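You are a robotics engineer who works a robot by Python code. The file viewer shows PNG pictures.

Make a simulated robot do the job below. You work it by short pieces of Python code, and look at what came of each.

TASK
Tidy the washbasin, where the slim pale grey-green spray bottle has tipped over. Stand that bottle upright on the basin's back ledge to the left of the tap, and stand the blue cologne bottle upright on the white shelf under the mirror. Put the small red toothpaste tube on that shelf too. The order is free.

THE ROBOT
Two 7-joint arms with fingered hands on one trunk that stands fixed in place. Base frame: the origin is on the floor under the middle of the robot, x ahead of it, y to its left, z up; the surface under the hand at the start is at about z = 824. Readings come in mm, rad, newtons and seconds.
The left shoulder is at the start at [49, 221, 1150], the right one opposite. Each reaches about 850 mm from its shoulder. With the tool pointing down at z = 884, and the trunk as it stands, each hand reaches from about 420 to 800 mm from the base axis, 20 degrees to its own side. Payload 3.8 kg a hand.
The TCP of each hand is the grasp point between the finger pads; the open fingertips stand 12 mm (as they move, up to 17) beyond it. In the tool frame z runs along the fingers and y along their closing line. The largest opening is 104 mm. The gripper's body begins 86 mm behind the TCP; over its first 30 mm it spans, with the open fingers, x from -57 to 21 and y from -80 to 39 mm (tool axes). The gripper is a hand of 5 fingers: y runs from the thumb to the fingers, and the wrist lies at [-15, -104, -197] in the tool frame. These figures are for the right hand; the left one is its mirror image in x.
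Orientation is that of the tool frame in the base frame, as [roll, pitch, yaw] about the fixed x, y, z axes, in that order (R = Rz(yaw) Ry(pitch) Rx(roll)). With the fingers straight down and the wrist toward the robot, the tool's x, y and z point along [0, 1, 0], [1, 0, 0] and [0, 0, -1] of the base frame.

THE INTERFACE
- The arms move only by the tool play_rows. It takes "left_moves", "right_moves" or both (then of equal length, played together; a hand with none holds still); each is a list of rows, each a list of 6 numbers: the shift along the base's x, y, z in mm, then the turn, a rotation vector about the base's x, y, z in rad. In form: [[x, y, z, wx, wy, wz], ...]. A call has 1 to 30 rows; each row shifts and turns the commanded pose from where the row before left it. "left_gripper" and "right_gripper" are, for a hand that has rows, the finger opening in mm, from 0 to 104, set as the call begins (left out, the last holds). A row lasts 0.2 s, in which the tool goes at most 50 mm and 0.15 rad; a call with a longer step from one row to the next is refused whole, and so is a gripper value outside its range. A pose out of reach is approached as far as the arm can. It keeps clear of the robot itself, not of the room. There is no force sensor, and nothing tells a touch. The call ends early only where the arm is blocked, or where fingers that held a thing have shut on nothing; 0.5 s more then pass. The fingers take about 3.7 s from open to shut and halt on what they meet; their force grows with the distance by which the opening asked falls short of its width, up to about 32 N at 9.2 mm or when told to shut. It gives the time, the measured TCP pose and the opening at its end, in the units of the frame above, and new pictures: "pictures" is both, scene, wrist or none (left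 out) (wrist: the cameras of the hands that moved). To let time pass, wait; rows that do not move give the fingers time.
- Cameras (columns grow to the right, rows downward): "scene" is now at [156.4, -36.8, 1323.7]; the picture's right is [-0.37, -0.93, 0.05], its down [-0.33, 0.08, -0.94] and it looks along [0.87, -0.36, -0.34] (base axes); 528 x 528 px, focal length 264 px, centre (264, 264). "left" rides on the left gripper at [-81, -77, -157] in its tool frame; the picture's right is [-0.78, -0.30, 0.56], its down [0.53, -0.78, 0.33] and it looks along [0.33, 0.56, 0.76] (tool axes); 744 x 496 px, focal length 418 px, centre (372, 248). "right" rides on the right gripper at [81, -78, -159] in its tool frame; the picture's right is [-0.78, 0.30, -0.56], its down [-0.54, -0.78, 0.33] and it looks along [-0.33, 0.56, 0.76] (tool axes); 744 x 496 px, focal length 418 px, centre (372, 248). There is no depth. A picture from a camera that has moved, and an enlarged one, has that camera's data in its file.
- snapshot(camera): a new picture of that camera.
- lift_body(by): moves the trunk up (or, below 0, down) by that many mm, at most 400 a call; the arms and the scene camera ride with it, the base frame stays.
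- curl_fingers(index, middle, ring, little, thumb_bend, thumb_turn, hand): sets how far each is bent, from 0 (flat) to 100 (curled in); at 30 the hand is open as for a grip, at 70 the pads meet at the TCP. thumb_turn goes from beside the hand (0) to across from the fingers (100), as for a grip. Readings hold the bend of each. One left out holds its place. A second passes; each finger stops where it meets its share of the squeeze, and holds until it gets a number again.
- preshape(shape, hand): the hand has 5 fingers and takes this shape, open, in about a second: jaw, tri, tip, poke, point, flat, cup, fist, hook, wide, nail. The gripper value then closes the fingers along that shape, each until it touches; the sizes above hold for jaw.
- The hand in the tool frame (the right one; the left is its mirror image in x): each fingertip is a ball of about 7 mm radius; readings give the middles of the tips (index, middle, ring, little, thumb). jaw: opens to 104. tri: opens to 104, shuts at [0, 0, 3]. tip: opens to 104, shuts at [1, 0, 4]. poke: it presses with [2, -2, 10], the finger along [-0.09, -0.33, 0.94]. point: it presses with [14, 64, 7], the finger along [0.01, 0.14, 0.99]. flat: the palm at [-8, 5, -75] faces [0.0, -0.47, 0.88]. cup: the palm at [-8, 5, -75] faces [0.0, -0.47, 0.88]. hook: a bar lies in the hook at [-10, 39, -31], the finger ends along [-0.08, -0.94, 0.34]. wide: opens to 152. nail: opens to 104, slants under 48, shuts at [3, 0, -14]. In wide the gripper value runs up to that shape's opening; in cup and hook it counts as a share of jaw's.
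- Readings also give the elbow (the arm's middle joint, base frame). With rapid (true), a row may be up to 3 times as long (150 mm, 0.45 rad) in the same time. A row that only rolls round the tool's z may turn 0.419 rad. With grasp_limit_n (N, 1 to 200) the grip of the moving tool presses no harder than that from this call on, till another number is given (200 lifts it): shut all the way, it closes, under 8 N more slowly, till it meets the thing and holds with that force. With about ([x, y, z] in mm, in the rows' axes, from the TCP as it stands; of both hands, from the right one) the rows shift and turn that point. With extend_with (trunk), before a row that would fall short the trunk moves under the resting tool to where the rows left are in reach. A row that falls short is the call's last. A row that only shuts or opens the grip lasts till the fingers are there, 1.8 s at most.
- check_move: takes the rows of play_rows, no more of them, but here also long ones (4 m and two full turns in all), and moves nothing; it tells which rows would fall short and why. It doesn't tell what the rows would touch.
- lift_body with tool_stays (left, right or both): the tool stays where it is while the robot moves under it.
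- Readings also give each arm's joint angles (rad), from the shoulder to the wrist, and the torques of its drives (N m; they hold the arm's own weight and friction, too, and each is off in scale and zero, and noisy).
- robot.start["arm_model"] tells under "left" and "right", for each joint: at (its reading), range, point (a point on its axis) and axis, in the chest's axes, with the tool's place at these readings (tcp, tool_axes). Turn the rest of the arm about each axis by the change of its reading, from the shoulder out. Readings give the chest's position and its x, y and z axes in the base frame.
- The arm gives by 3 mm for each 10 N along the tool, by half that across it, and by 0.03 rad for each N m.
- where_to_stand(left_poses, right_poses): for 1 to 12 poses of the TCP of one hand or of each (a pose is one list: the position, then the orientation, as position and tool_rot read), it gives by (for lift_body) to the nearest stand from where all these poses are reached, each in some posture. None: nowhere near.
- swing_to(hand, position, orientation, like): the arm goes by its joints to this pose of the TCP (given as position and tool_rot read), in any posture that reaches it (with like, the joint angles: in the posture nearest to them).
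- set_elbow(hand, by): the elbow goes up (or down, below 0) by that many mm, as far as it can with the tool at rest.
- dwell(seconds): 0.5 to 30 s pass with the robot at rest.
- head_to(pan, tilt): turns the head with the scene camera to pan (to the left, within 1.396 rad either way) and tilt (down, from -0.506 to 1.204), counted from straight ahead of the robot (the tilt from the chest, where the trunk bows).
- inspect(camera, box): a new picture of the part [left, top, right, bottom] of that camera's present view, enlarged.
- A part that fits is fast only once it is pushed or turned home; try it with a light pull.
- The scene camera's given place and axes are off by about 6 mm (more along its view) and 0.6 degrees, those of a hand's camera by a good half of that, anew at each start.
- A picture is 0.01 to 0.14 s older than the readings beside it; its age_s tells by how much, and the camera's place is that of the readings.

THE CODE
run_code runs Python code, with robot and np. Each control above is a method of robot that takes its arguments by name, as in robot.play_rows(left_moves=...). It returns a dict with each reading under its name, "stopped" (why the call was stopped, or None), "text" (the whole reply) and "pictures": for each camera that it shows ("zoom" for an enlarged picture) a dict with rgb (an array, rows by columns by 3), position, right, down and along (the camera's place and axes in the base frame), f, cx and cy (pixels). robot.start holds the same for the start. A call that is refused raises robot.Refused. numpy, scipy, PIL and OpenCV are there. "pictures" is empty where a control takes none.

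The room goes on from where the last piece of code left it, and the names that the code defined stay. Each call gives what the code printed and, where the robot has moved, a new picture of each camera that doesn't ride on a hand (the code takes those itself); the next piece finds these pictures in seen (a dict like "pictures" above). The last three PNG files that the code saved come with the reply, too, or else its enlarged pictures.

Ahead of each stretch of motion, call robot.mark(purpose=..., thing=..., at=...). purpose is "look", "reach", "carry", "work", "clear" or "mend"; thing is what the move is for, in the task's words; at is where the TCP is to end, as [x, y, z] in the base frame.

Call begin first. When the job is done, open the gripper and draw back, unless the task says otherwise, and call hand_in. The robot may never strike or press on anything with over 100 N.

Request:
begin()

```text
The code runs in /workdir/runs/start0.
time: 0.0
left_position: [430.6, 7.1, 1463.6]
left_tool_rot: [-3.141, 0.0, 1.571]
left_gripper_width: 103.4
left_shape: jaw
left_bend: [30.0, 30.0, 30.0, 30.0, 30.0, 97.0]
left_fingertips: [[-5.5, 58.5, 3.3], [11.3, 59.5, 4.0], [28.2, 60.8, -0.4], [43.1, 56.7, -18.6], [-0.5, -58.5, 1.7]]
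left_joint angles: [2.688, -0.066, -1.244, 0.529, 1.485, -2.011, 0.634]
left_joint torques: [10.93, 5.13, 2.26, -1.4, -0.46, 0.78, 0.02]
left_elbow: [200.6, 174.3, 1398.2]
right_position: [398.5, -358.2, 1430.1]
right_tool_rot: [-3.139, 0.001, 1.57]
right_gripper_width: 103.8
right_shape: jaw
right_bend: [30.0, 30.0, 30.0, 30.0, 30.0, 97.0]
right_fingertips: [[5.5, 58.0, 2.9], [-10.5, 58.4, 4.1], [-28.1, 59.1, -0.1], [-43.8, 56.9, -18.2], [-0.5, -59.7, 2.4]]
right_joint angles: [2.8, 0.871, -1.56, 1.121, 1.684, -2.011, 0.278]
right_joint torques: [8.62, -6.91, 4.31, -0.61, -0.24, 0.74, 0.04]
right_elbow: [147.7, -426.1, 1336.8]
trunk travel left (down, up): [-228.0, 228.0]
chest position: [10.3, 0.1, 1154.6]
chest axes: [[0.9905, -0.0004, -0.1373], [0.0004, 1.0, 0.0001], [0.1373, -0.0002, 0.9905]]
head pan, tilt: [-0.379, 0.218]
at 0 s; pictures: scene
```

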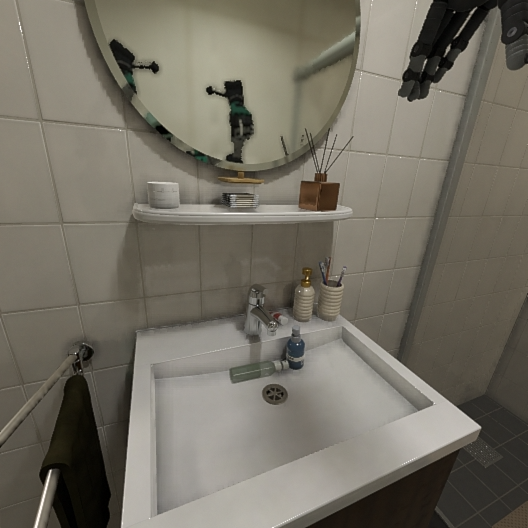

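```python
import numpy as np, json
from PIL import Image
np.set_printoptions(precision=3, suppress=True, linewidth=160)
print(robot.start.keys())
print(robot.start['arm_model'])
P0=robot.start['pictures']['scene']
print({k:v for k,v in P0.items() if k!='rgb'})
def save(p,name,scale=1):
    im=Image.fromarray(p['rgb'])
    if scale!=1: im=im.resize((int(im.width*scale),int(im.height*scale)),Image.LANCZOS)
    im.save(name)
r=robot.inspect(camera='scene',box=[210,260,360,410])
Z1=r['pictures']['zoom']; print({k:v for k,v in Z1.items() if k!='rgb'}, Z1['rgb'].shape)
save(Z1,'z1.png')
r=robot.inspect(camera='scene',box=[120,100,370,350])
Z2=r['pictures']['zoom']; save(Z2,'z2.png')
r=robot.inspect(camera='scene',box=[235,280,323,368])
Z3=r['pictures']['zoom']; save(Z3,'z3.png')
```

```text
dict_keys(['stopped', 'text', 'time', 'left_position', 'left_tool_rot', 'left_gripper_width', 'left_shape', 'left_bend', 'left_fingertips', 'left_joint angles', 'left_joint torques', 'left_elbow', 'right_position', 'right_tool_rot', 'right_gripper_width', 'right_shape', 'right_bend', 'right_fingertips', 'right_joint angles', 'right_joint torques', 'right_elbow', 'trunk travel left (down, up)', 'chest position', 'chest axes', 'head pan, tilt', 'pictures', 'arm_model'])
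{'left': {'at': [2.68816, -0.06632, -1.24425, 0.52971, 1.48475, -2.0101, 0.63338], 'range': [[-1.15192, 2.96706], [-0.40143, 2.56563], [-2.56563, 2.56563], [0.03491, 2.51327], [-2.86234, 2.86234], [-2.00713, 2.00713], [-3.00197, 3.00197]], 'point': [[39.7, 152.2, 0.2], [39.7, 221.2, 0.2], [78.0, 215.4, 78.8], [158.0, 173.9, 264.7], [195.4, 141.0, 361.6], [243.9, 21.7, 543.8], [282.7, 21.7, 504.8]], 'axis': [[0.0, -1.0, 0.0001], [-0.899, 0.0001, 0.4379], [-0.4369, 0.0662, -0.8971], [0.8422, -0.3201, -0.4338], [-0.2175, 0.5346, -0.8167], [-0.4192, -0.8067, -0.4165], [-0.7053, 0.0005, 0.7089]], 'slides': [False, False, False, False, False, False, False], 'tcp': [374.3, 6.6, 362.7], 'tool_axes': [[-0.0005, 1.0, -0.0011], [0.9906, 0.0006, 0.1367], [0.1367, -0.0011, -0.9906]]}, 'right': {'at': [2.79864, 0.87005, -1.56067, 1.12015, 1.68372, -2.0101, 0.27716], 'range': [[-1.15192, 2.96706], [-0.40143, 2.56563], [-2.56563, 2.56563], [0.03491, 2.51327], [-2.86234, 2.86234], [-2.00713, 2.00713], [-3.00197, 3.00197]], 'point': [[39.7, -152.0, 0.2], [39.7, -221.0, 0.3], [58.7, -287.9, 53.5], [110.3, -425.1, 199.0], [146.2, -427.8, 302.0], [216.8, -372.6, 506.2], [255.7, -372.6, 467.2]], 'axis': [[0.0, -1.0, 0.0001], [0.9418, 0.0, -0.3361], [0.2167, -0.7643, 0.6074], [-0.9444, -0.0065, 0.3287], [0.317, 0.2475, 0.9156], [0.1931, -0.962, 0.1932], [0.7056, -0.0006, -0.7086]], 'slides': [False, False, False, False, False, False, False], 'tcp': [347.4, -357.7, 325.1], 'tool_axes': [[0.0007, 1.0, -0.0002], [0.9906, -0.0007, 0.1371], [0.1371, -0.0003, -0.9906]]}}
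{'position': array([ 156.4,  -36.8, 1323.7]), 'right': array([-0.367, -0.929,  0.051]), 'down': array([-0.333,  0.08 , -0.94 ]), 'along': array([ 0.869, -0.361, -0.339]), 'f': 264.2, 'cx': 264.0, 'cy': 264.0, 'age_s': 0.037}
{'position': array([ 156.4,  -36.8, 1323.7]), 'right': array([-0.367, -0.929,  0.051]), 'down': array([-0.333,  0.08 , -0.94 ]), 'along': array([ 0.869, -0.361, -0.339]), 'f': 930.0, 'cx': 190.1, 'cy': 14.1, 'age_s': 0.037} (528, 528, 3)
at 0 s; pictures: z1.png, z2.png, z3.png
```

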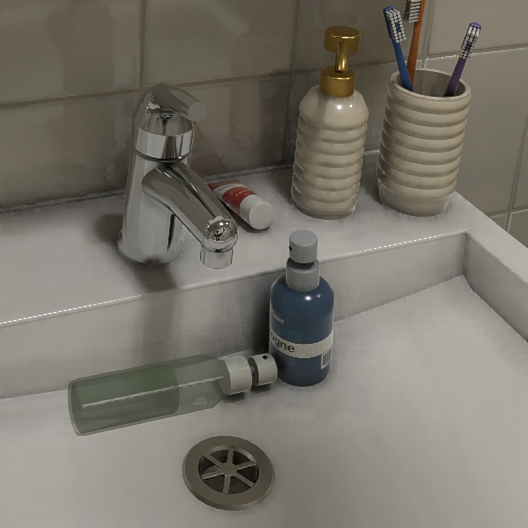

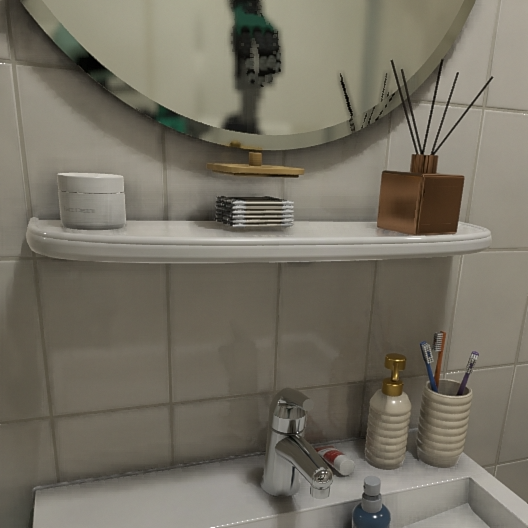

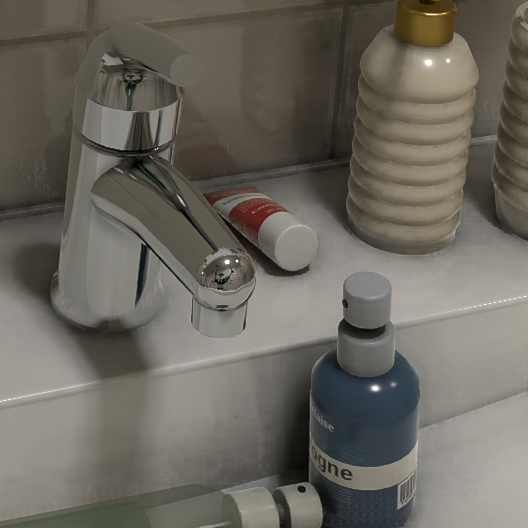

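```python
r=robot.snapshot(camera='left'); L0=r['pictures']['left']; save(L0,'l0.png',1.5)
r=robot.snapshot(camera='right'); R0=r['pictures']['right']; save(R0,'r0.png',1.5)
for p in (L0,R0): print({k:v for k,v in p.items() if k!='rgb'})
save(P0,'s0.png',2)
```

```text
{'position': array([ 353.7,  -73.9, 1622.2]), 'right': array([-0.296, -0.777, -0.556]), 'down': array([-0.777,  0.534, -0.332]), 'along': array([ 0.555,  0.334, -0.762]), 'f': 418.4, 'cx': 372.0, 'cy': 248.0, 'age_s': 0.048}
{'position': array([ 320.9, -277.5, 1589.8]), 'right': array([ 0.295, -0.777,  0.557]), 'down': array([-0.777, -0.534, -0.333]), 'along': array([ 0.555, -0.335, -0.761]), 'f': 418.4, 'cx': 372.0, 'cy': 248.0, 'age_s': 0.041}
at 0 s; pictures: l0.png, r0.png, s0.png
```

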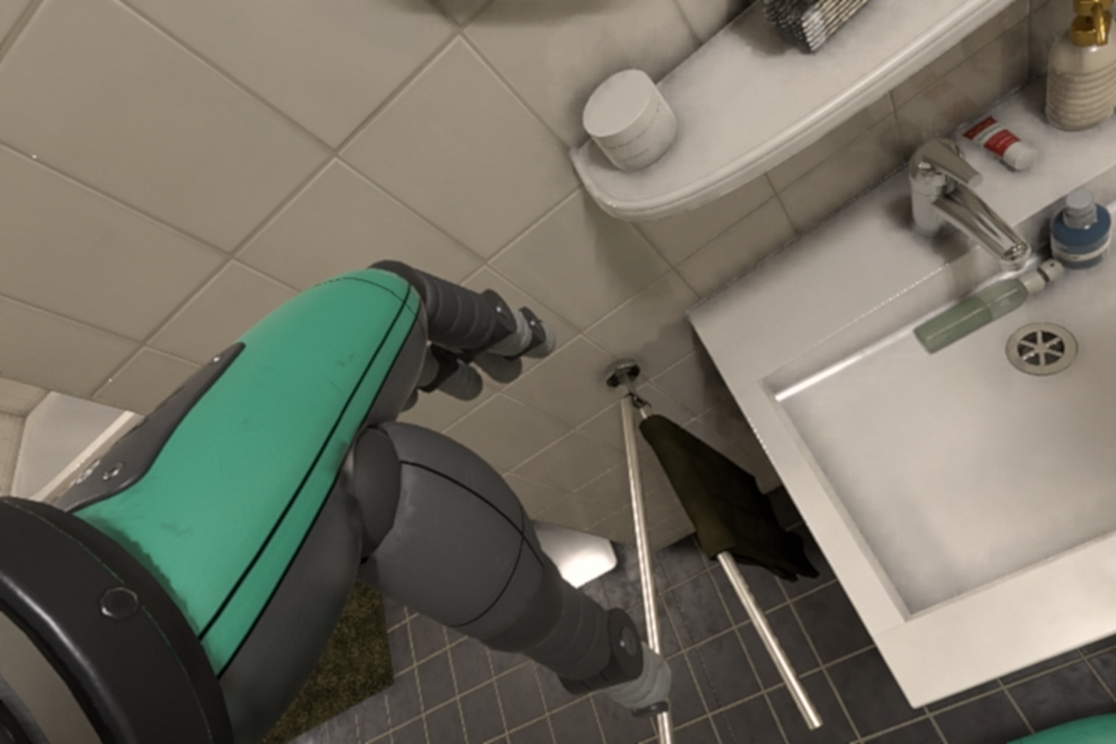

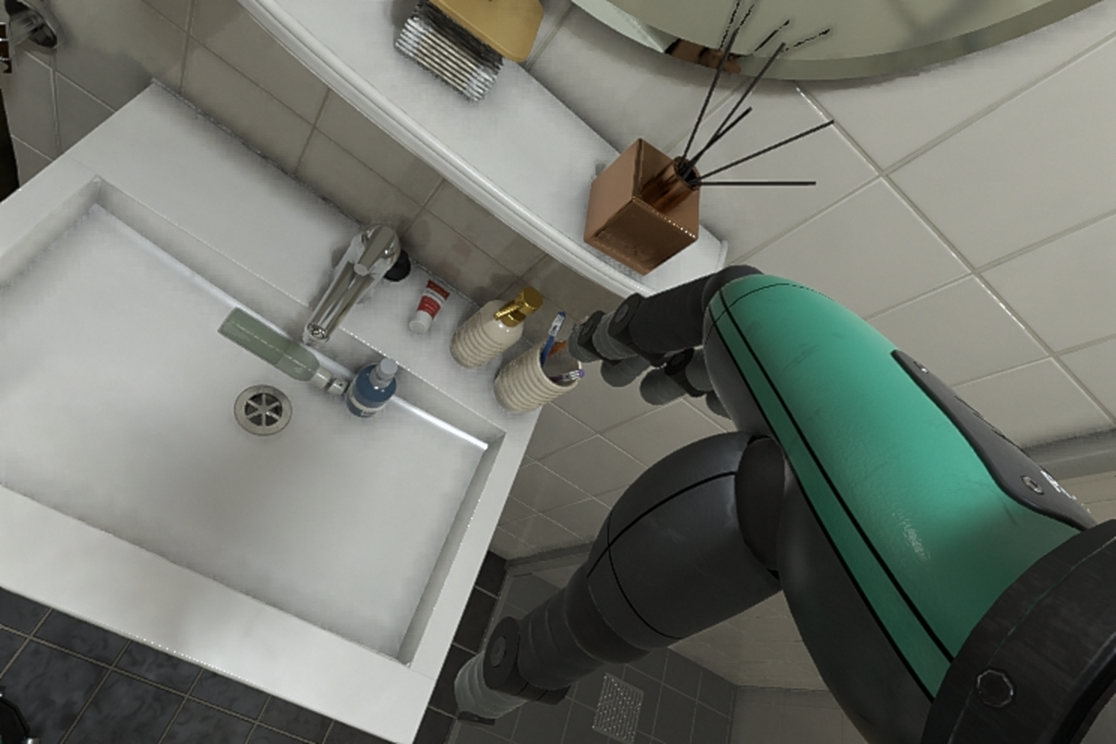

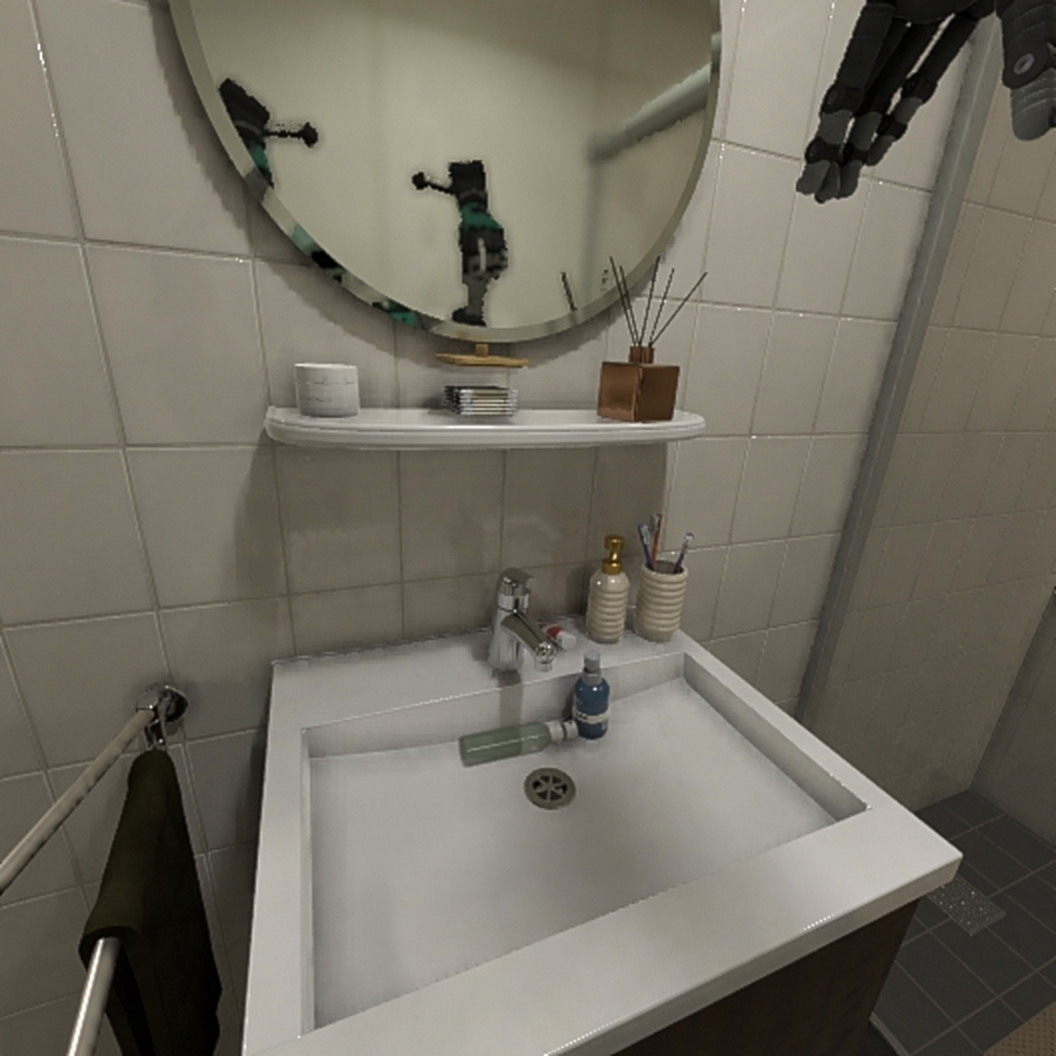

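```python
def zoom(cam,box,name,scale=1):
    r=robot.inspect(camera=cam,box=box); p=r['pictures']['zoom']; save(p,name,scale); print(name,p['rgb'].shape,p['f'],p['cx'],p['cy']); return p
ZL1=zoom('left',[564,60,744,260],'zl1.png',2)
ZR1=zoom('right',[130,140,350,300],'zr1.png',1.5)
save(Z1,'z1.png',2)
```

```text
zl1.png (496, 744, 3) 1037.7 -178.6 466.2
zr1.png (496, 744, 3) 1297.2 781.2 334.8
at 0 s; pictures: zl1.png, zr1.png, z1.png
```

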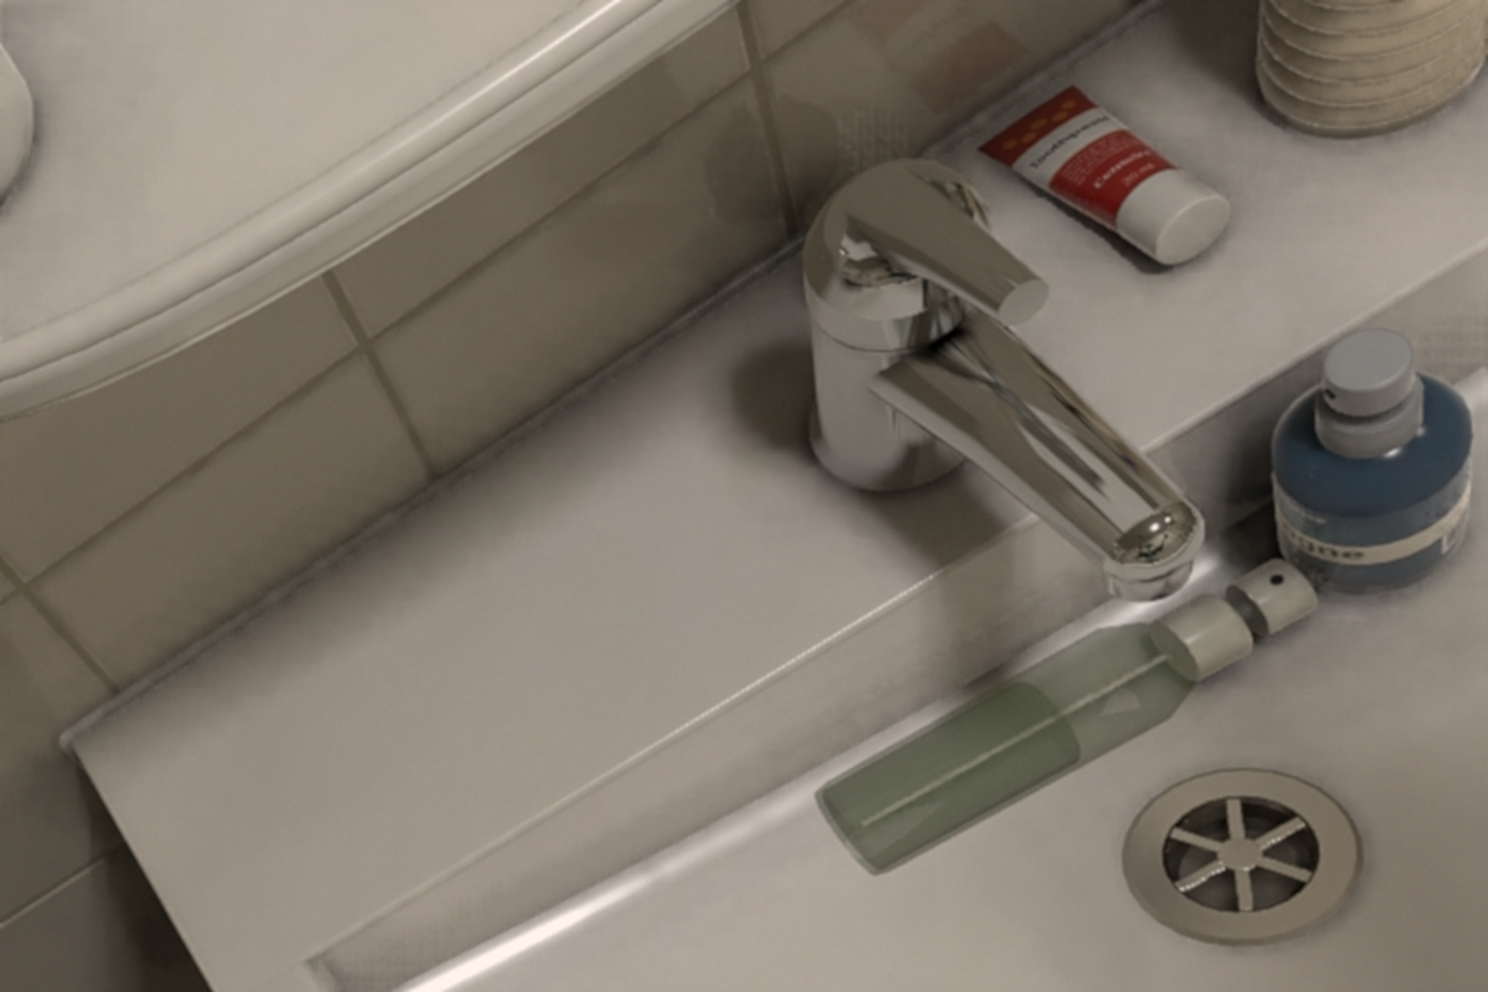

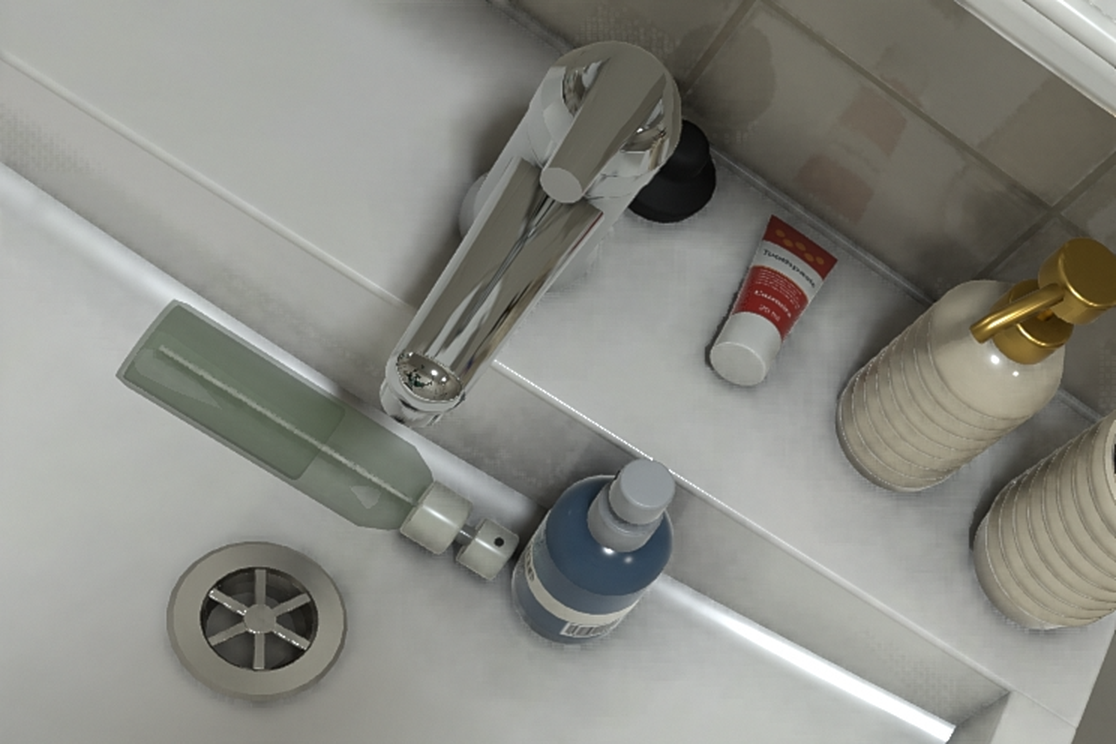

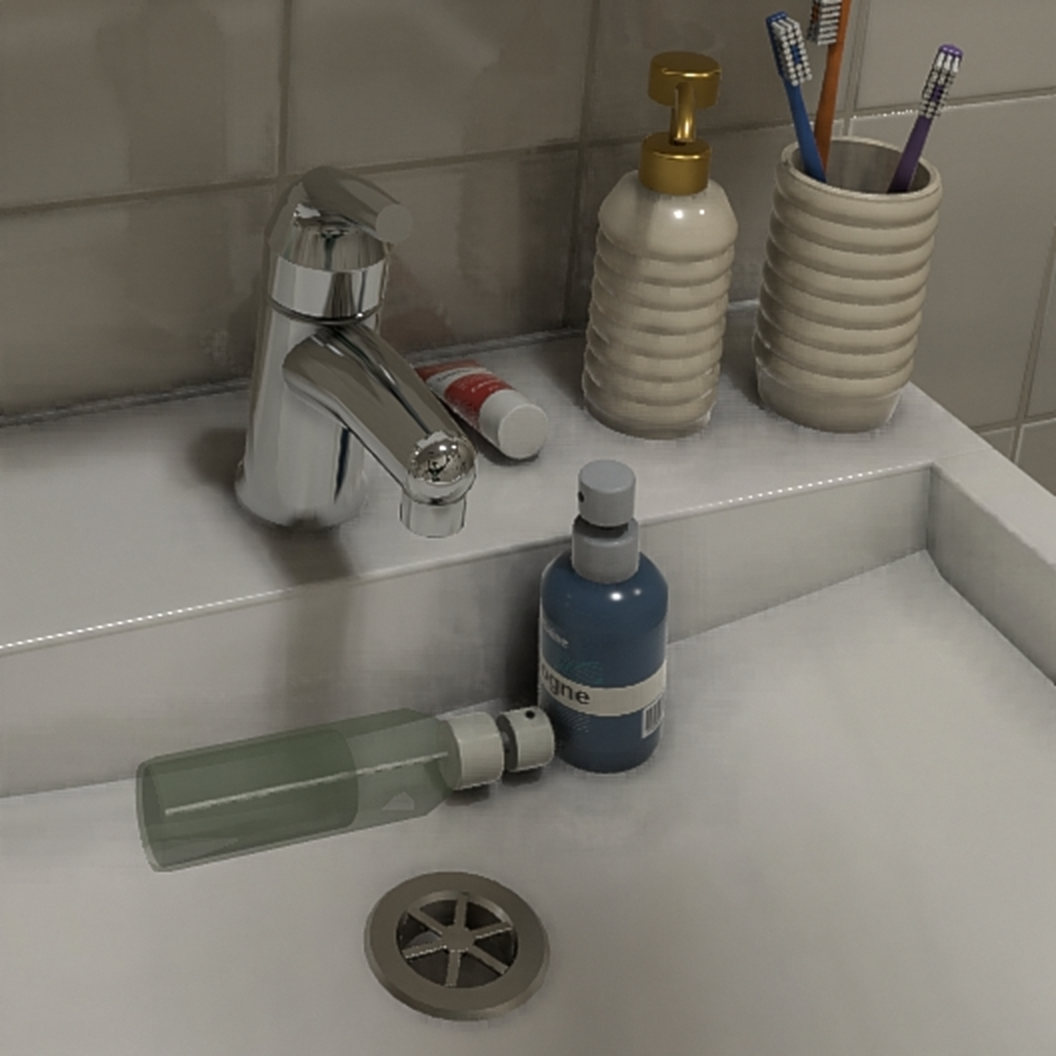

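```python
from scipy.spatial.transform import Rotation as Rot
from scipy.optimize import least_squares
def ray(p,u,v):
    d=p['along']+p['right']*(u-p['cx'])/p['f']+p['down']*(v-p['cy'])/p['f']
    return np.array(p['position'],float),d/np.linalg.norm(d)
def proj(p,X):
    d=np.array(X,float)-p['position']; z=d@p['along']
    return np.stack([p['cx']+p['f']*(d@p['right'])/z,p['cy']+p['f']*(d@p['down'])/z],-1)
def tri(*obs):
    A=np.zeros((3,3));b=np.zeros(3);rs=[]
    for p,u,v,s in obs:
        o,d=ray(p,u/s,v/s);M=np.eye(3)-np.outer(d,d);A+=M;b+=M@o;rs.append((o,M))
    X=np.linalg.solve(A,b)
    return X,[round(float(np.linalg.norm(M@(X-o))),1) for o,M in rs]
def onz(p,u,v,s,z):
    o,d=ray(p,u/s,v/s); return o+d*(z-o[2])/d[2]
obs={
'drain':[(ZL1,1240,854,2),(ZR1,260,618,1.5),(Z1,457,937,2)],
'hole':[(ZL1,1277,579,2),(ZR1,499,541,1.5),(Z1,530,715,2)],
'coltop':[(ZL1,1369,358,2),(ZR1,644,486,1.5),(Z1,607,475,2)],
'lever':[(ZL1,1024,301,2),(ZR1,562,184,1.5),(Z1,395,223,2)],
'tubecap':[(ZL1,1193,230,2),(ZR1,738,363,1.5),(Z1,524,431,2)],
'crimpR':[(ZL1,1075,86,2),(ZR1,837,259,1.5)],
'crimpL':[(ZL1,979,149,2),(ZR1,773,215,1.5)],
'inBR':[(ZR1,1010,692,1.5),(Z1,932,463,2)],
'inBL':[(ZL1,305,962,2),(R0,97,177,1.5),(P0,301,729,2)],
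'outBL':[(ZL1,68,743,2),(R0,155,82,1.5),(P0,273,662,2)],
'inFL':[(L0,911,615,1.5),(P0,303,1035,2)],
'inFR':[(R0,410,667,1.5),(P0,872,808,2)],
}
for k,o in obs.items(): print(k,*tri(*o))
ZL2=zoom('left',[370,0,700,220],'zl2.png',1.5)
ZR2=zoom('right',[160,0,560,266],'zr2.png',1.5)
Z4=zoom('scene',[125,110,365,250],'z4.png',2)
```

```text
drain [ 603.403 -274.218  803.359] [3.1, 5.6, 4.4]
hole [ 670.374 -332.82   829.535] [3.4, 6.0, 4.5]
coltop [ 674.546 -358.53   930.159] [3.5, 6.9, 4.8]
lever [ 693.369 -273.74  1037.226] [3.9, 6.5, 4.9]
tubecap [ 765.308 -370.951  892.184] [4.3, 6.9, 5.0]
crimpR [ 875.303 -401.069  836.324] [1.4, 1.4]
crimpL [ 876.385 -365.392  834.974] [1.3, 1.3]
inBR [ 710.894 -546.855  878.117] [5.6, 5.6]
inBL [712.294  -0.282 874.419] [2.2, 7.4, 7.3]
outBL [855.38   34.9   879.929] [4.9, 9.6, 8.6]
inFL [408.494  -3.027 872.26 ] [6.0, 6.0]
inFR [ 404.633 -548.309  880.134] [2.6, 2.6]
zl2.png (496, 744, 3) 943.4 4.5 559.1
zr2.png (496, 744, 3) 778.3 394.3 461.3
z4.png (528, 528, 3) 581.2 305.8 448.8
at 0 s; pictures: zl2.png, zr2.png, z4.png
```

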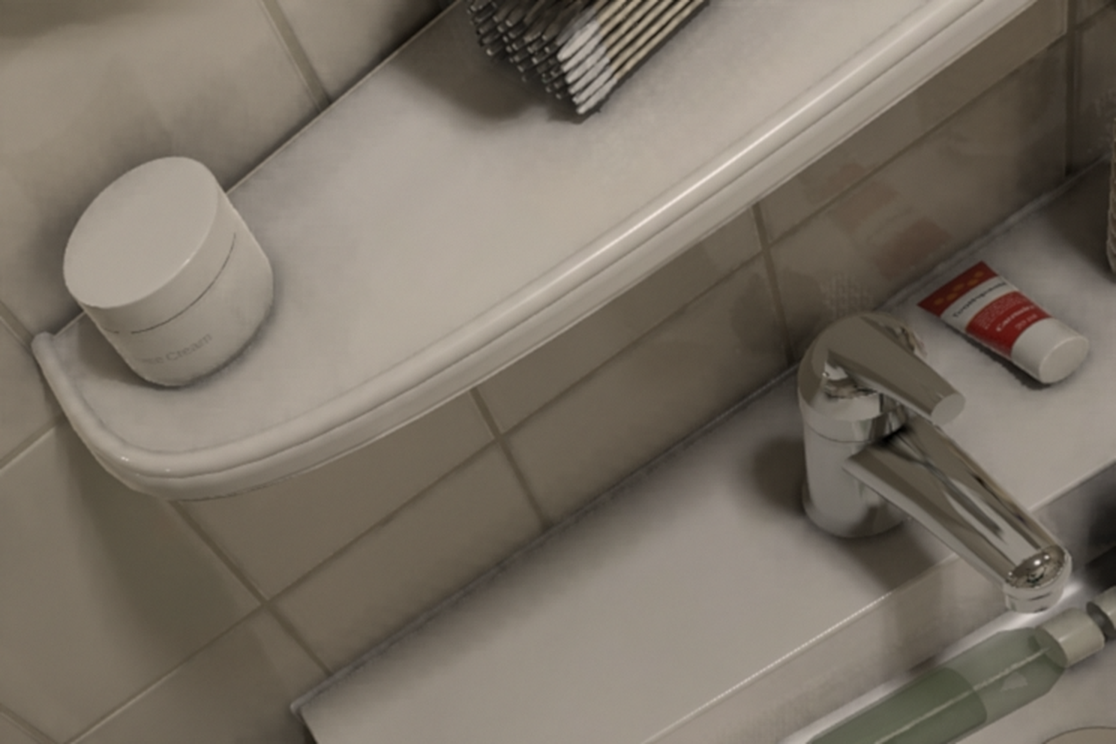

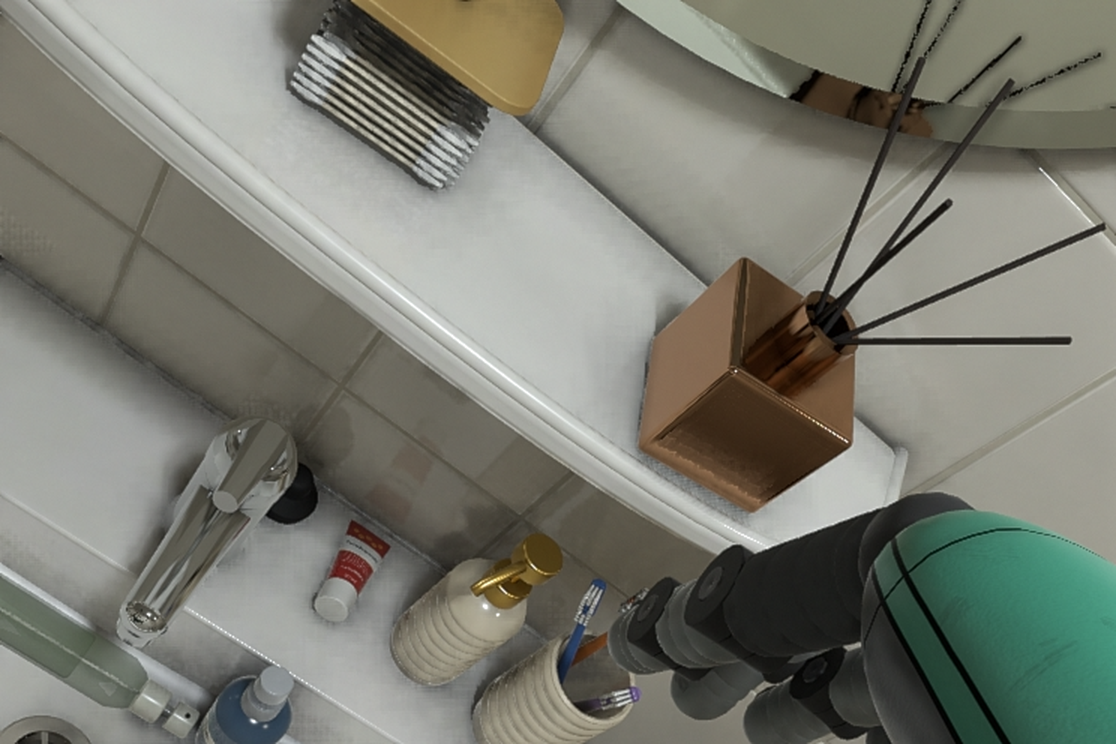

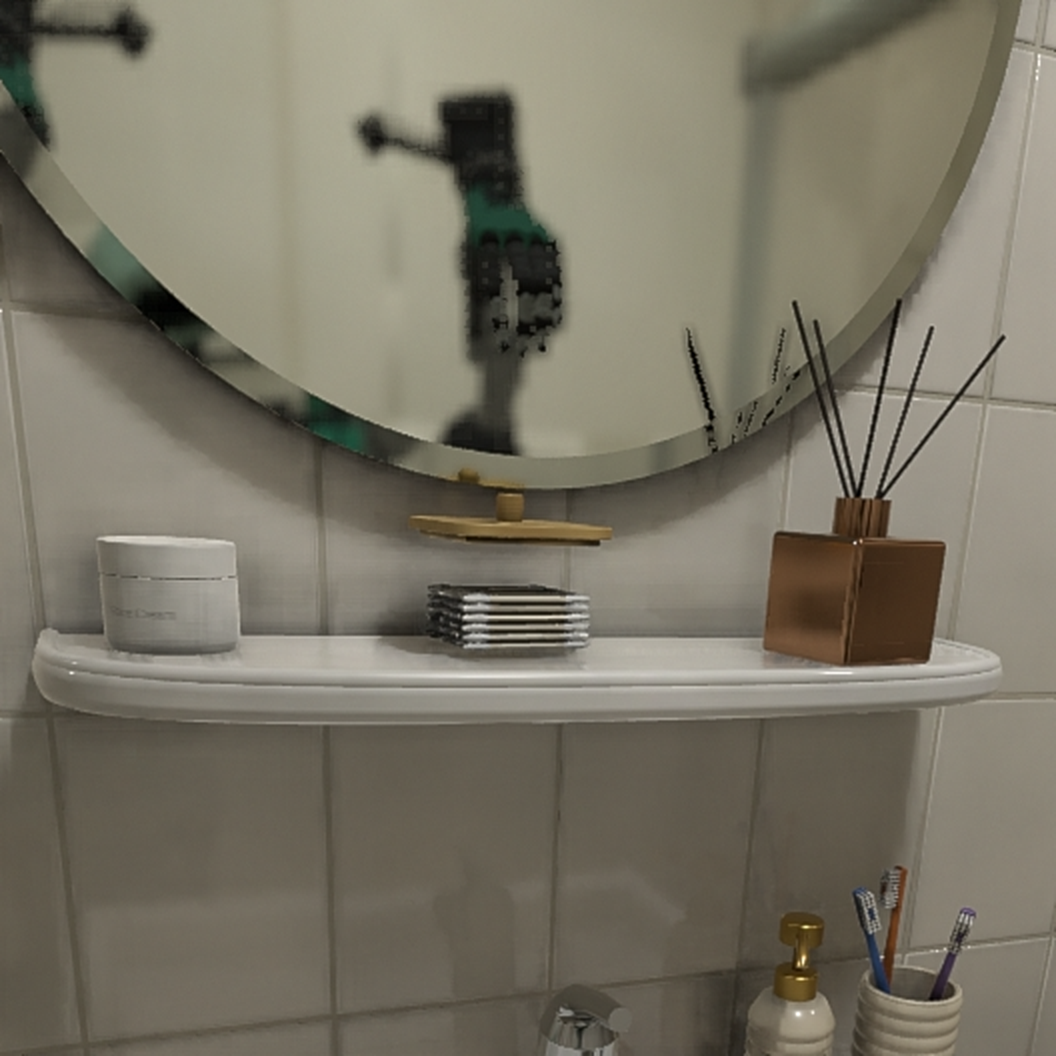

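```python
for p in (P0,Z1,Z2,Z3,Z4): p['cam']='scene'
for p in (L0,ZL1,ZL2): p['cam']='left'
for p in (R0,ZR1,ZR2): p['cam']='right'
def zoom(cam,box,name=None,scale=1):
    r=robot.inspect(camera=cam,box=box); p=r['pictures']['zoom']; p['cam']=cam
    if name: save(p,name,scale)
    return p
ZR3=zoom('right',[0,0,240,160],'zr3.png',1.5)
Z5=zoom('scene',[60,260,220,420],'z5.png',2)
ZL3=zoom('left',[370,180,670,496],'zl3.png',1.5)
```

```text
at 0 s; pictures: zr3.png, z5.png, zl3.png
```

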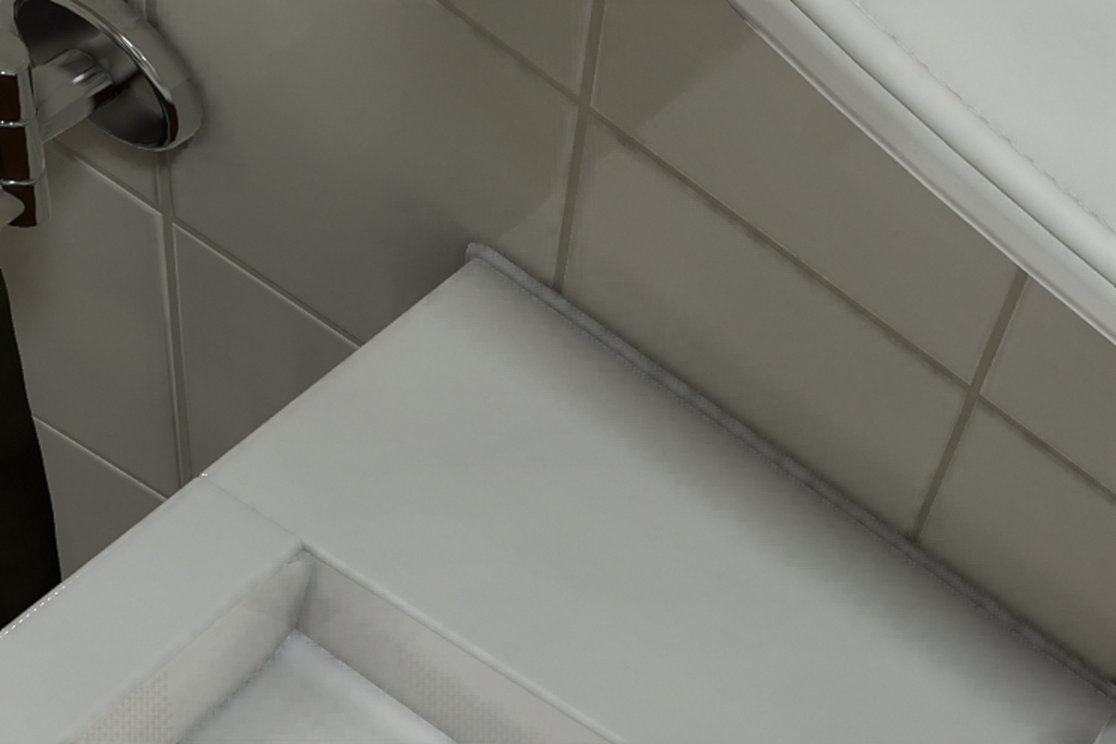

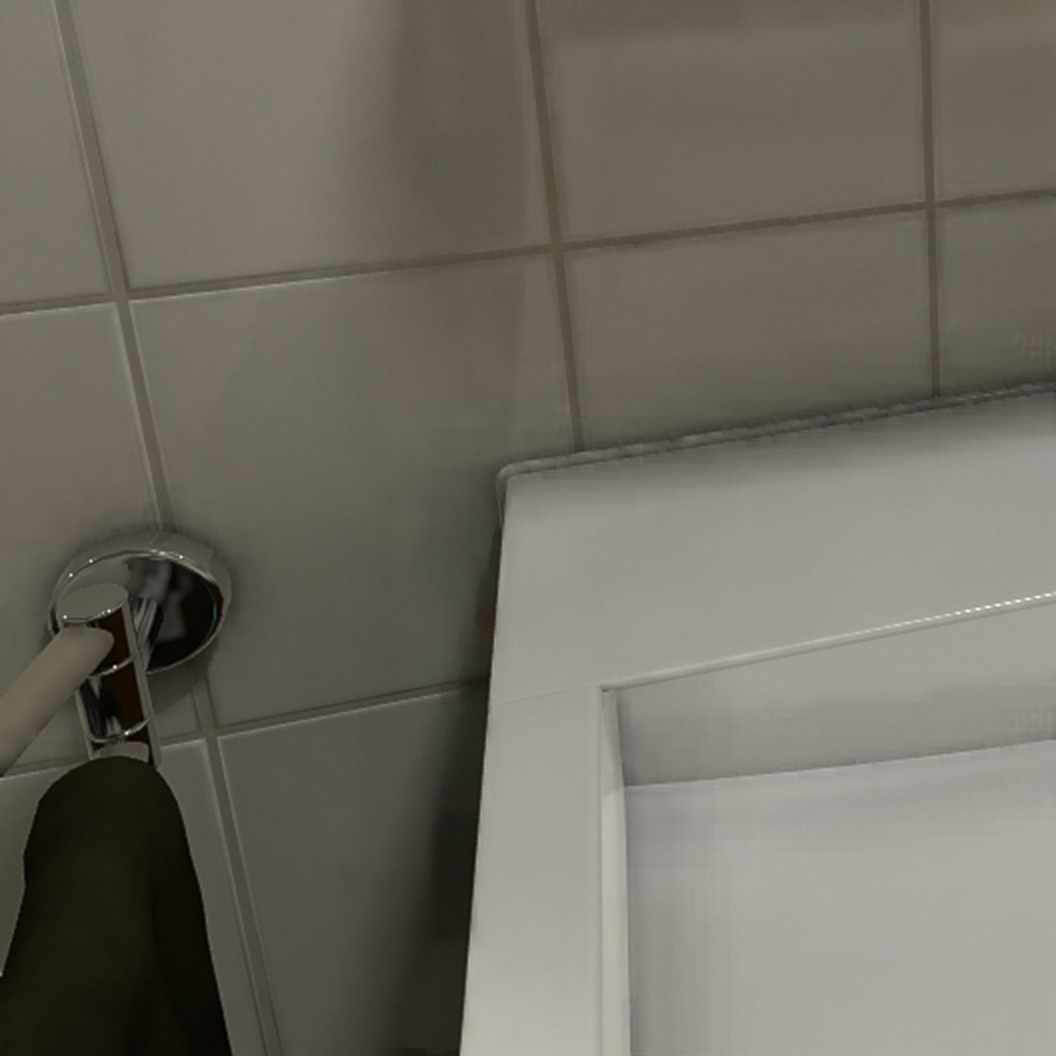

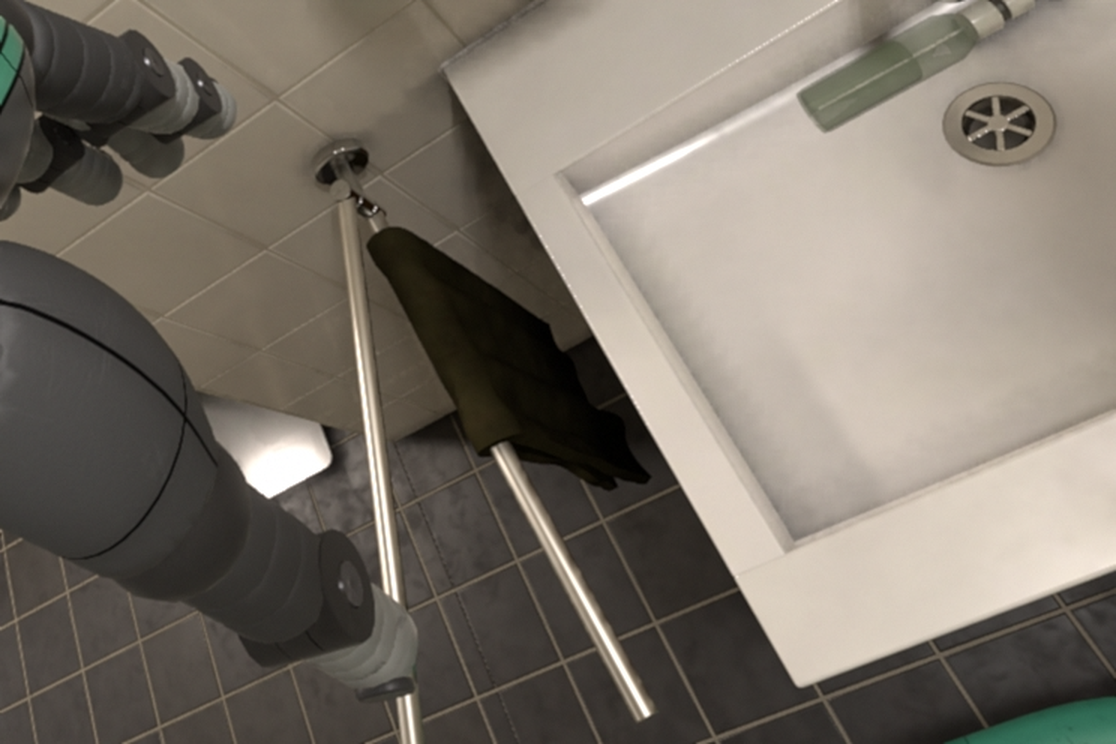

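```python
obs.update({
'inBL':[(ZL1,305,962,2),(ZR3,302,543,1.5),(Z5,602,688,2)],
'A0':[(Z5,121,297,2),(ZL3,277,98,1.5)],
'A1':[(ZL1,22,590,2),(ZR3,585,104,1.5),(Z5,558,248,2)],
'A2':[(ZL1,364,347,2),(ZR3,974,391,1.5),(Z5,930,205,2)],
'A3':[(ZL1,758,69,2),(ZR2,341,386,1.5),(Z1,283,176,2)],
'A4':[(ZR1,1055,211,1.5),(Z1,584,144,2)],
'Z0':[(ZR3,168,218,1.5),(Z5,209,733,2),(ZL3,381,175,1.5)],
'difTop':[(ZR2,735,371,1.5),(Z4,857,539,2)],
'difBot':[(ZR2,641,447,1.5),(Z4,846,665,2)],
'difTopL':[(ZR2,745,258,1.5),(Z4,777,533,2)],
'difTopR':[(ZR2,851,444,1.5),(Z4,946,543,2)],
'difBotR':[(ZR2,754,512,1.5),(Z4,929,662,2)],
'stickR':[(ZR2,1070,341,1.5),(Z4,1003,337,2)],
'stick2':[(ZR2,1103,227,1.5),(Z4,899,300,2)],
'cream':[(ZL2,142,232,1.5),(Z4,167,541,2)],
'soaptop':[(ZR1,1091,273,1.5),(Z1,686,64,2)],
'inFL':[(ZL3,788,553,1.5),(P0,303,1035,2)],
})
obs.pop('outBL',None)
cal={c:np.zeros(6) for c in ('scene','left','right')}
def corr(p,c=None):
    e=(c or cal)[p['cam']]
    Rm=np.stack([p['right'],p['down'],p['along']],1).astype(float)
    U,_,Vt=np.linalg.svd(Rm);Rm=U@Vt
    R2=Rm@Rot.from_rotvec(e[3:]).as_matrix()
    q=dict(p);q['position']=np.array(p['position'])+Rm@e[:3];q['right'],q['down'],q['along']=R2.T
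    return q
def bundle(obs,extra=None,verbose=True):
    keys=list(obs);X0=np.concatenate([tri(*obs[k])[0] for k in keys])
    sig={'scene':[3.5,3.5,6,.006,.006,.006],'left':[2,2,3.5,.0035,.0035,.0035],'right':[2,2,3.5,.0035,.0035,.0035]}
    def f(x,det=False):
        c={n:x[6*i:6*i+6]*sig[n] for i,n in enumerate(sig)}
        res=[x[:18]];X=dict(zip(keys,x[18:].reshape(-1,3)));cache={};D={}
        for k in keys:
            for p,u,v,s in obs[k]:
                if id(p) not in cache: cache[id(p)]=corr(p,c)
                q=cache[id(p)]
                e=(proj(q,X[k])-np.array([u,v])/s)
                sg=np.hypot(1.5/s,q['f']*0.0006)
                res.append(e/sg);D.setdefault(k,[]).append(np.round(e*s,1).tolist())
        if extra: res.append(np.array(extra(X)))
        if det: return c,X,D
        return np.concatenate(res)
    s=least_squares(f,np.r_[np.zeros(18),X0],loss='soft_l1',f_scale=2.0)
    c,X,D=f(s.x,True)
    if verbose:
        for n in c: print(n,c[n][:3],np.degrees(c[n][3:]))
        for k in keys: print(k,X[k].round(1),D[k])
    return c,X
def extra(X):
    e=[(X[k][2]-X['A2'][2])/1 for k in ('A0','A1','A3','A4')]
    e+=[(X[k][2]-X['inBL'][2])/1.5 for k in ('inBR','inFL','inFR')]
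    e+=list((X['Z0']-X['A0'])[:2]/1)
    return e
cal,X=bundle(obs,extra)
```

```text
scene [3.759 4.144 5.727] [ 0.004  0.245 -0.008]
left [ 0.233 -0.142 -4.72 ] [0.296 0.106 0.18 ]
right [-0.954 -2.04  -1.035] [ 0.162 -0.147 -0.271]
drain [ 599.3 -275.2  809.3] [[0.3, -0.1], [-0.1, -0.5], [-0.0, 0.2]]
hole [ 666.4 -333.7  834.1] [[-0.2, 0.5], [0.5, 0.3], [-0.1, -0.3]]
coltop [ 671.6 -359.8  932.4] [[0.4, 2.6], [2.0, -2.2], [0.6, -0.0]]
lever [ 690.9 -275.6 1038.1] [[0.1, -0.3], [-0.0, 0.7], [-0.8, -0.3]]
tubecap [ 761.5 -372.2  895.1] [[-0.4, 0.1], [0.1, 0.7], [-0.0, -0.3]]
crimpR [ 842.5 -388.2  884.3] [[-0.3, -0.6], [-0.6, 0.6]]
crimpL [ 844.3 -354.9  881.9] [[-0.1, -0.1], [-0.1, 0.1]]
inBR [ 708.1 -545.2  879.4] [[-0.4, -0.5], [0.7, -0.3]]
inBL [708.4  -4.4 879.8] [[0.6, 0.7], [0.8, 0.3], [-1.2, -0.5]]
inFL [403.2  -5.4 880. ] [[-0.4, -0.2], [0.4, 0.3]]
inFR [ 404.2 -547.7  879.9] [[0.2, 0.3], [-0.3, 0.1]]
A0 [857.3 152.  979.6] [[0.2, 0.3], [-0.7, 0.8]]
A1 [857.3   3.5 979.3] [[0.4, -1.5], [-0.6, 1.0], [-1.2, -0.4]]
A2 [ 857.4 -144.7  979.4] [[0.3, -1.4], [-1.3, 0.6], [-0.5, -0.8]]
A3 [ 856.3 -293.8  980. ] [[-0.2, -0.8], [0.0, 0.4], [-0.5, 1.6]]
A4 [ 858.5 -442.8  979. ] [[-0.2, 1.0], [-0.7, -1.3]]
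Z0 [857.  152.3 776.8] [[-0.2, -3.0], [2.6, 1.6], [0.3, 0.1]]
difTop [ 719.9 -412.1 1294. ] [[-0.4, -1.5], [2.0, 0.9]]
difBot [ 719.5 -412.2 1227. ] [[0.3, 1.1], [-1.3, -0.6]]
difTopL [ 786.3 -398.1 1293.6] [[0.2, 0.9], [-1.1, -0.6]]
difTopR [ 733.7 -479.1 1293.8] [[0.2, 0.9], [-1.1, -0.5]]
difBotR [ 735.4 -480.8 1225.7] [[0.2, 0.6], [-0.7, -0.3]]
stickR [ 721.8 -488.8 1400.5] [[-0.0, -0.1], [0.1, 0.0]]
stick2 [ 763.4 -476.3 1420.4] [[-0.6, -3.3], [42.5, 1.9]]
cream [ 798.4  -62.5 1277.6] [[-0.4, 0.2], [0.5, 0.0]]
soaptop [ 787.2 -447.8 1044.6] [[-0.0, -0.0], [0.0, 0.0]]
at 0 s; pictures: none, as the robot has not moved
```

```python
obs.pop('stick2')
cal,X=bundle(obs,extra,False)
def T(*o): 
    x,r=tri(*[(corr(p),u,v,s) for p,u,v,s in o]); return x.round(1),r
def OZ(p,u,v,s,z): return onz(corr(p),u,v,s,z).round(1)
def width(p,a,b,s,Xc):
    q=corr(p);o,d1=ray(q,a[0]/s,a[1]/s);o,d2=ray(q,b[0]/s,b[1]/s)
    return round(float(np.linalg.norm(np.array(Xc)-o)*np.linalg.norm(d1-d2)),1)
sb=T((ZL1,846,835,2),(ZR1,146,338,1.5),(Z1,149,816,2)); print('spray base',sb)
print('diptube end',T((ZL1,863,824,2),(ZR1,160,347,1.5),(Z1,166,811,2)))
print('collar',T((ZL1,1202,637,2),(ZR1,436,518,1.5),(Z1,472,750,2)))
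print('head',T((ZL1,1273,597,2),(ZR1,488,549,1.5),(Z1,526,738,2)))
print('spray dia',width(ZR1,(176,299),(116,376),1.5,sb[0]),width(ZL1,(815,795),(877,875),2,sb[0]))
print('col dia',width(Z1,(540,620),(668,620),2,[671,-360,880]),width(ZL1,(1272,465),(1473,435),2,[671,-360,890]))
print('col cap dia',width(Z1,(579,490),(636,490),2,[671,-360,925]),width(Z1,(573,550),(639,550),2,[671,-360,905]))
print('spout ball',T((ZL1,1155,535,2),(ZR1,428,375,1.5),(Z1,440,465,2)))
print('spout bottom',T((ZL1,1150,572,2),(ZR1,412,398,1.5),(Z1,432,523,2)))
print('tap dome',T((ZL1,893,250,2),(ZR1,610,115,1.5),(Z1,330,240,2)))
print('tap base',OZ(Z1,303,492,2,882),OZ(ZL1,888,430,2,882),width(Z1,(236,492),(370,492),2,[780,-275,882]))
print('plug',OZ(ZR1,668,180,1.5,884))
print('soap base',OZ(Z1,648,405,2,882),OZ(ZR1,905,425,1.5,885),width(Z1,(585,340),(727,340),2,[787,-448,920]))
print('cup base',OZ(Z1,826,398,2,882))
print('shelf edge L',[OZ(ZL2,u,v,1.5,1230) for u,v in [(40,338),(85,425),(150,465),(300,425),(450,335),(600,245),(800,115),(960,5)]])
print('shelf edge R',[OZ(ZR2,u,v,1.5,1230) for u,v in [(50,10),(200,152),(330,252),(480,362),(600,445),(740,535),(903,450)]])
print('shelf back',[OZ(ZL2,u,v,1.5,1226) for u,v in [(230,190),(330,108),(455,3)]],[OZ(ZR2,u,v,1.5,1226) for u,v in [(530,130),(700,280)]])
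print('swabs',OZ(ZL2,582,120,1.5,1230),OZ(ZR2,290,90,1.5,1230),OZ(ZR2,440,192,1.5,1230))
print('lid',T((ZR2,525,113,1.5),(Z4,611,531,2)))
```

```text
spray base (array([ 664.8, -183.6,  831.6]), [0.3, 0.3, 0.2])
diptube end (array([ 664.5, -189.7,  832.5]), [0.2, 0.3, 0.1])
collar (array([ 664.2, -308.2,  827. ]), [0.4, 0.3, 0.5])
head (array([ 664.7, -331.7,  825.8]), [0.1, 0.1, 0.2])
spray dia 36.1 34.9
col dia 48.2 47.9
col cap dia 21.1 24.6
spout ball (array([ 640.5, -275.2,  973.5]), [0.6, 0.6, 0.3])
spout bottom (array([ 642.2, -274.8,  949.5]), [0.6, 0.5, 0.3])
tap dome (array([ 750.2, -274.7, 1003.5]), [0.9, 0.5, 0.6])
tap base [ 766. -275.  882.] [ 766.7 -270.5  882. ] 55.4
plug [ 826.2 -309.1  884. ]
soap base [ 784.1 -446.3  882. ] [ 789.1 -448.8  885. ] 62.4
cup base [ 765.4 -528.9  882. ]
shelf edge L [array([ 849.2,   -2.4, 1230. ]), array([ 789.2,   -1.6, 1230. ]), array([ 748.9,  -16.2, 1230. ]), array([ 718.6,  -69.5, 1230. ]), array([ 710.1, -126.3, 1230. ]), array([ 702.3, -178. , 1230. ]), array([ 696.3, -242.4, 1230. ]), array([ 693.9, -290.4, 1230. ])]
shelf edge R [array([ 701.7, -125.5, 1230. ]), array([ 691.2, -194.6, 1230. ]), array([ 691.9, -253.7, 1230. ]), array([ 695.2, -327.7, 1230. ]), array([ 700.7, -392. , 1230. ]), array([ 711.5, -474.3, 1230. ]), array([ 849.3, -557.2, 1230. ])]
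shelf back [array([ 849. ,  -98.1, 1226. ]), array([ 848.3, -145.5, 1226. ]), array([ 848.7, -201.8, 1226. ])] [array([ 849.5, -293.2, 1226. ]), array([ 849.1, -406.2, 1226. ])]
swabs [ 753.  -200.8 1230. ] [ 753.3 -203.2 1230. ] [ 764.5 -275.2 1230. ]
lid (array([ 761. , -284.1, 1292.1]), [0.8, 0.8])
at 0 s; pictures: none, as the robot has not moved
```

```python
from PIL import ImageDraw
def unit(v): v=np.array(v,float); return v/np.linalg.norm(v)
def rings(base,axis,prof,n=48):
    a=unit(axis);u=unit(np.cross(a,[0.3,0.5,0.2]));v=np.cross(a,u);t=np.linspace(0,2*np.pi,n)
    return [np.array(base)+a*h+r*(np.outer(np.cos(t),u)+np.outer(np.sin(t),v)) for h,r in prof]
def overlay(p,curves,scale=1.5,col=(255,0,0)):
    q=corr(p);im=Image.fromarray(p['rgb']);im=im.resize((int(im.width*scale),int(im.height*scale)),Image.LANCZOS);d=ImageDraw.Draw(im)
    for c in curves:
        c=np.atleast_2d(c);uv=proj(q,c)*scale
        if len(c)==1: d.ellipse([uv[0,0]-3,uv[0,1]-3,uv[0,0]+3,uv[0,1]+3],outline=col)
        else: d.line([tuple(x) for x in uv],fill=col,width=1)
    return im
def zoomat(cam,Xp,half,ref=None):
    ref=ref or snap(cam)
    u,v=proj(corr(ref),Xp);H,W=ref['rgb'].shape[:2];hx=half*W/H
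    u=min(max(u,hx),W-hx);v=min(max(v,half),H-half)
    return zoom(cam,[int(u-hx),int(v-half),int(u+hx),int(v+half)])
def snap(cam):
    p=robot.snapshot(camera=cam)['pictures'][cam];p['cam']=cam;return p
def montage(ims,name):
    W=sum(i.width for i in ims);H=max(i.height for i in ims);m=Image.new('RGB',(W,H));x=0
    for i in ims: m.paste(i,(x,0));x+=i.width
    m.save(name)
CS=zoomat('scene',[671,-360,870],44,P0);CR=zoomat('right',[671,-360,870],42,R0);CL=zoomat('left',[671,-360,870],42,L0)
colprof=[(0,21),(3,24),(72,24),(85,12.3),(100,12.3),(104,10.5),(121,10.5)]
colax=unit([0,0.035,1]);colbase=X['coltop']-121*colax;print(colbase)
spprof=[(0,16),(2,17.5),(101,17.5),(115,11.8),(133,11.8),(140,10.2),(155,10.2)]
spbase=np.array([664.7,-183.4,831.8]);spax=unit(np.array([664.6,-331.7,825.9])-spbase)
cv=rings(colbase,colax,colprof)+rings(spbase,spax,spprof)
overlay(CS,cv,2).save('a.png');overlay(CR,cv,1.5).save('b.png');overlay(ZL1,cv,2).save('c.png')
```

```text
[ 670.926 -363.322  812.732]
at 0 s; pictures: a.png, b.png, c.png
```

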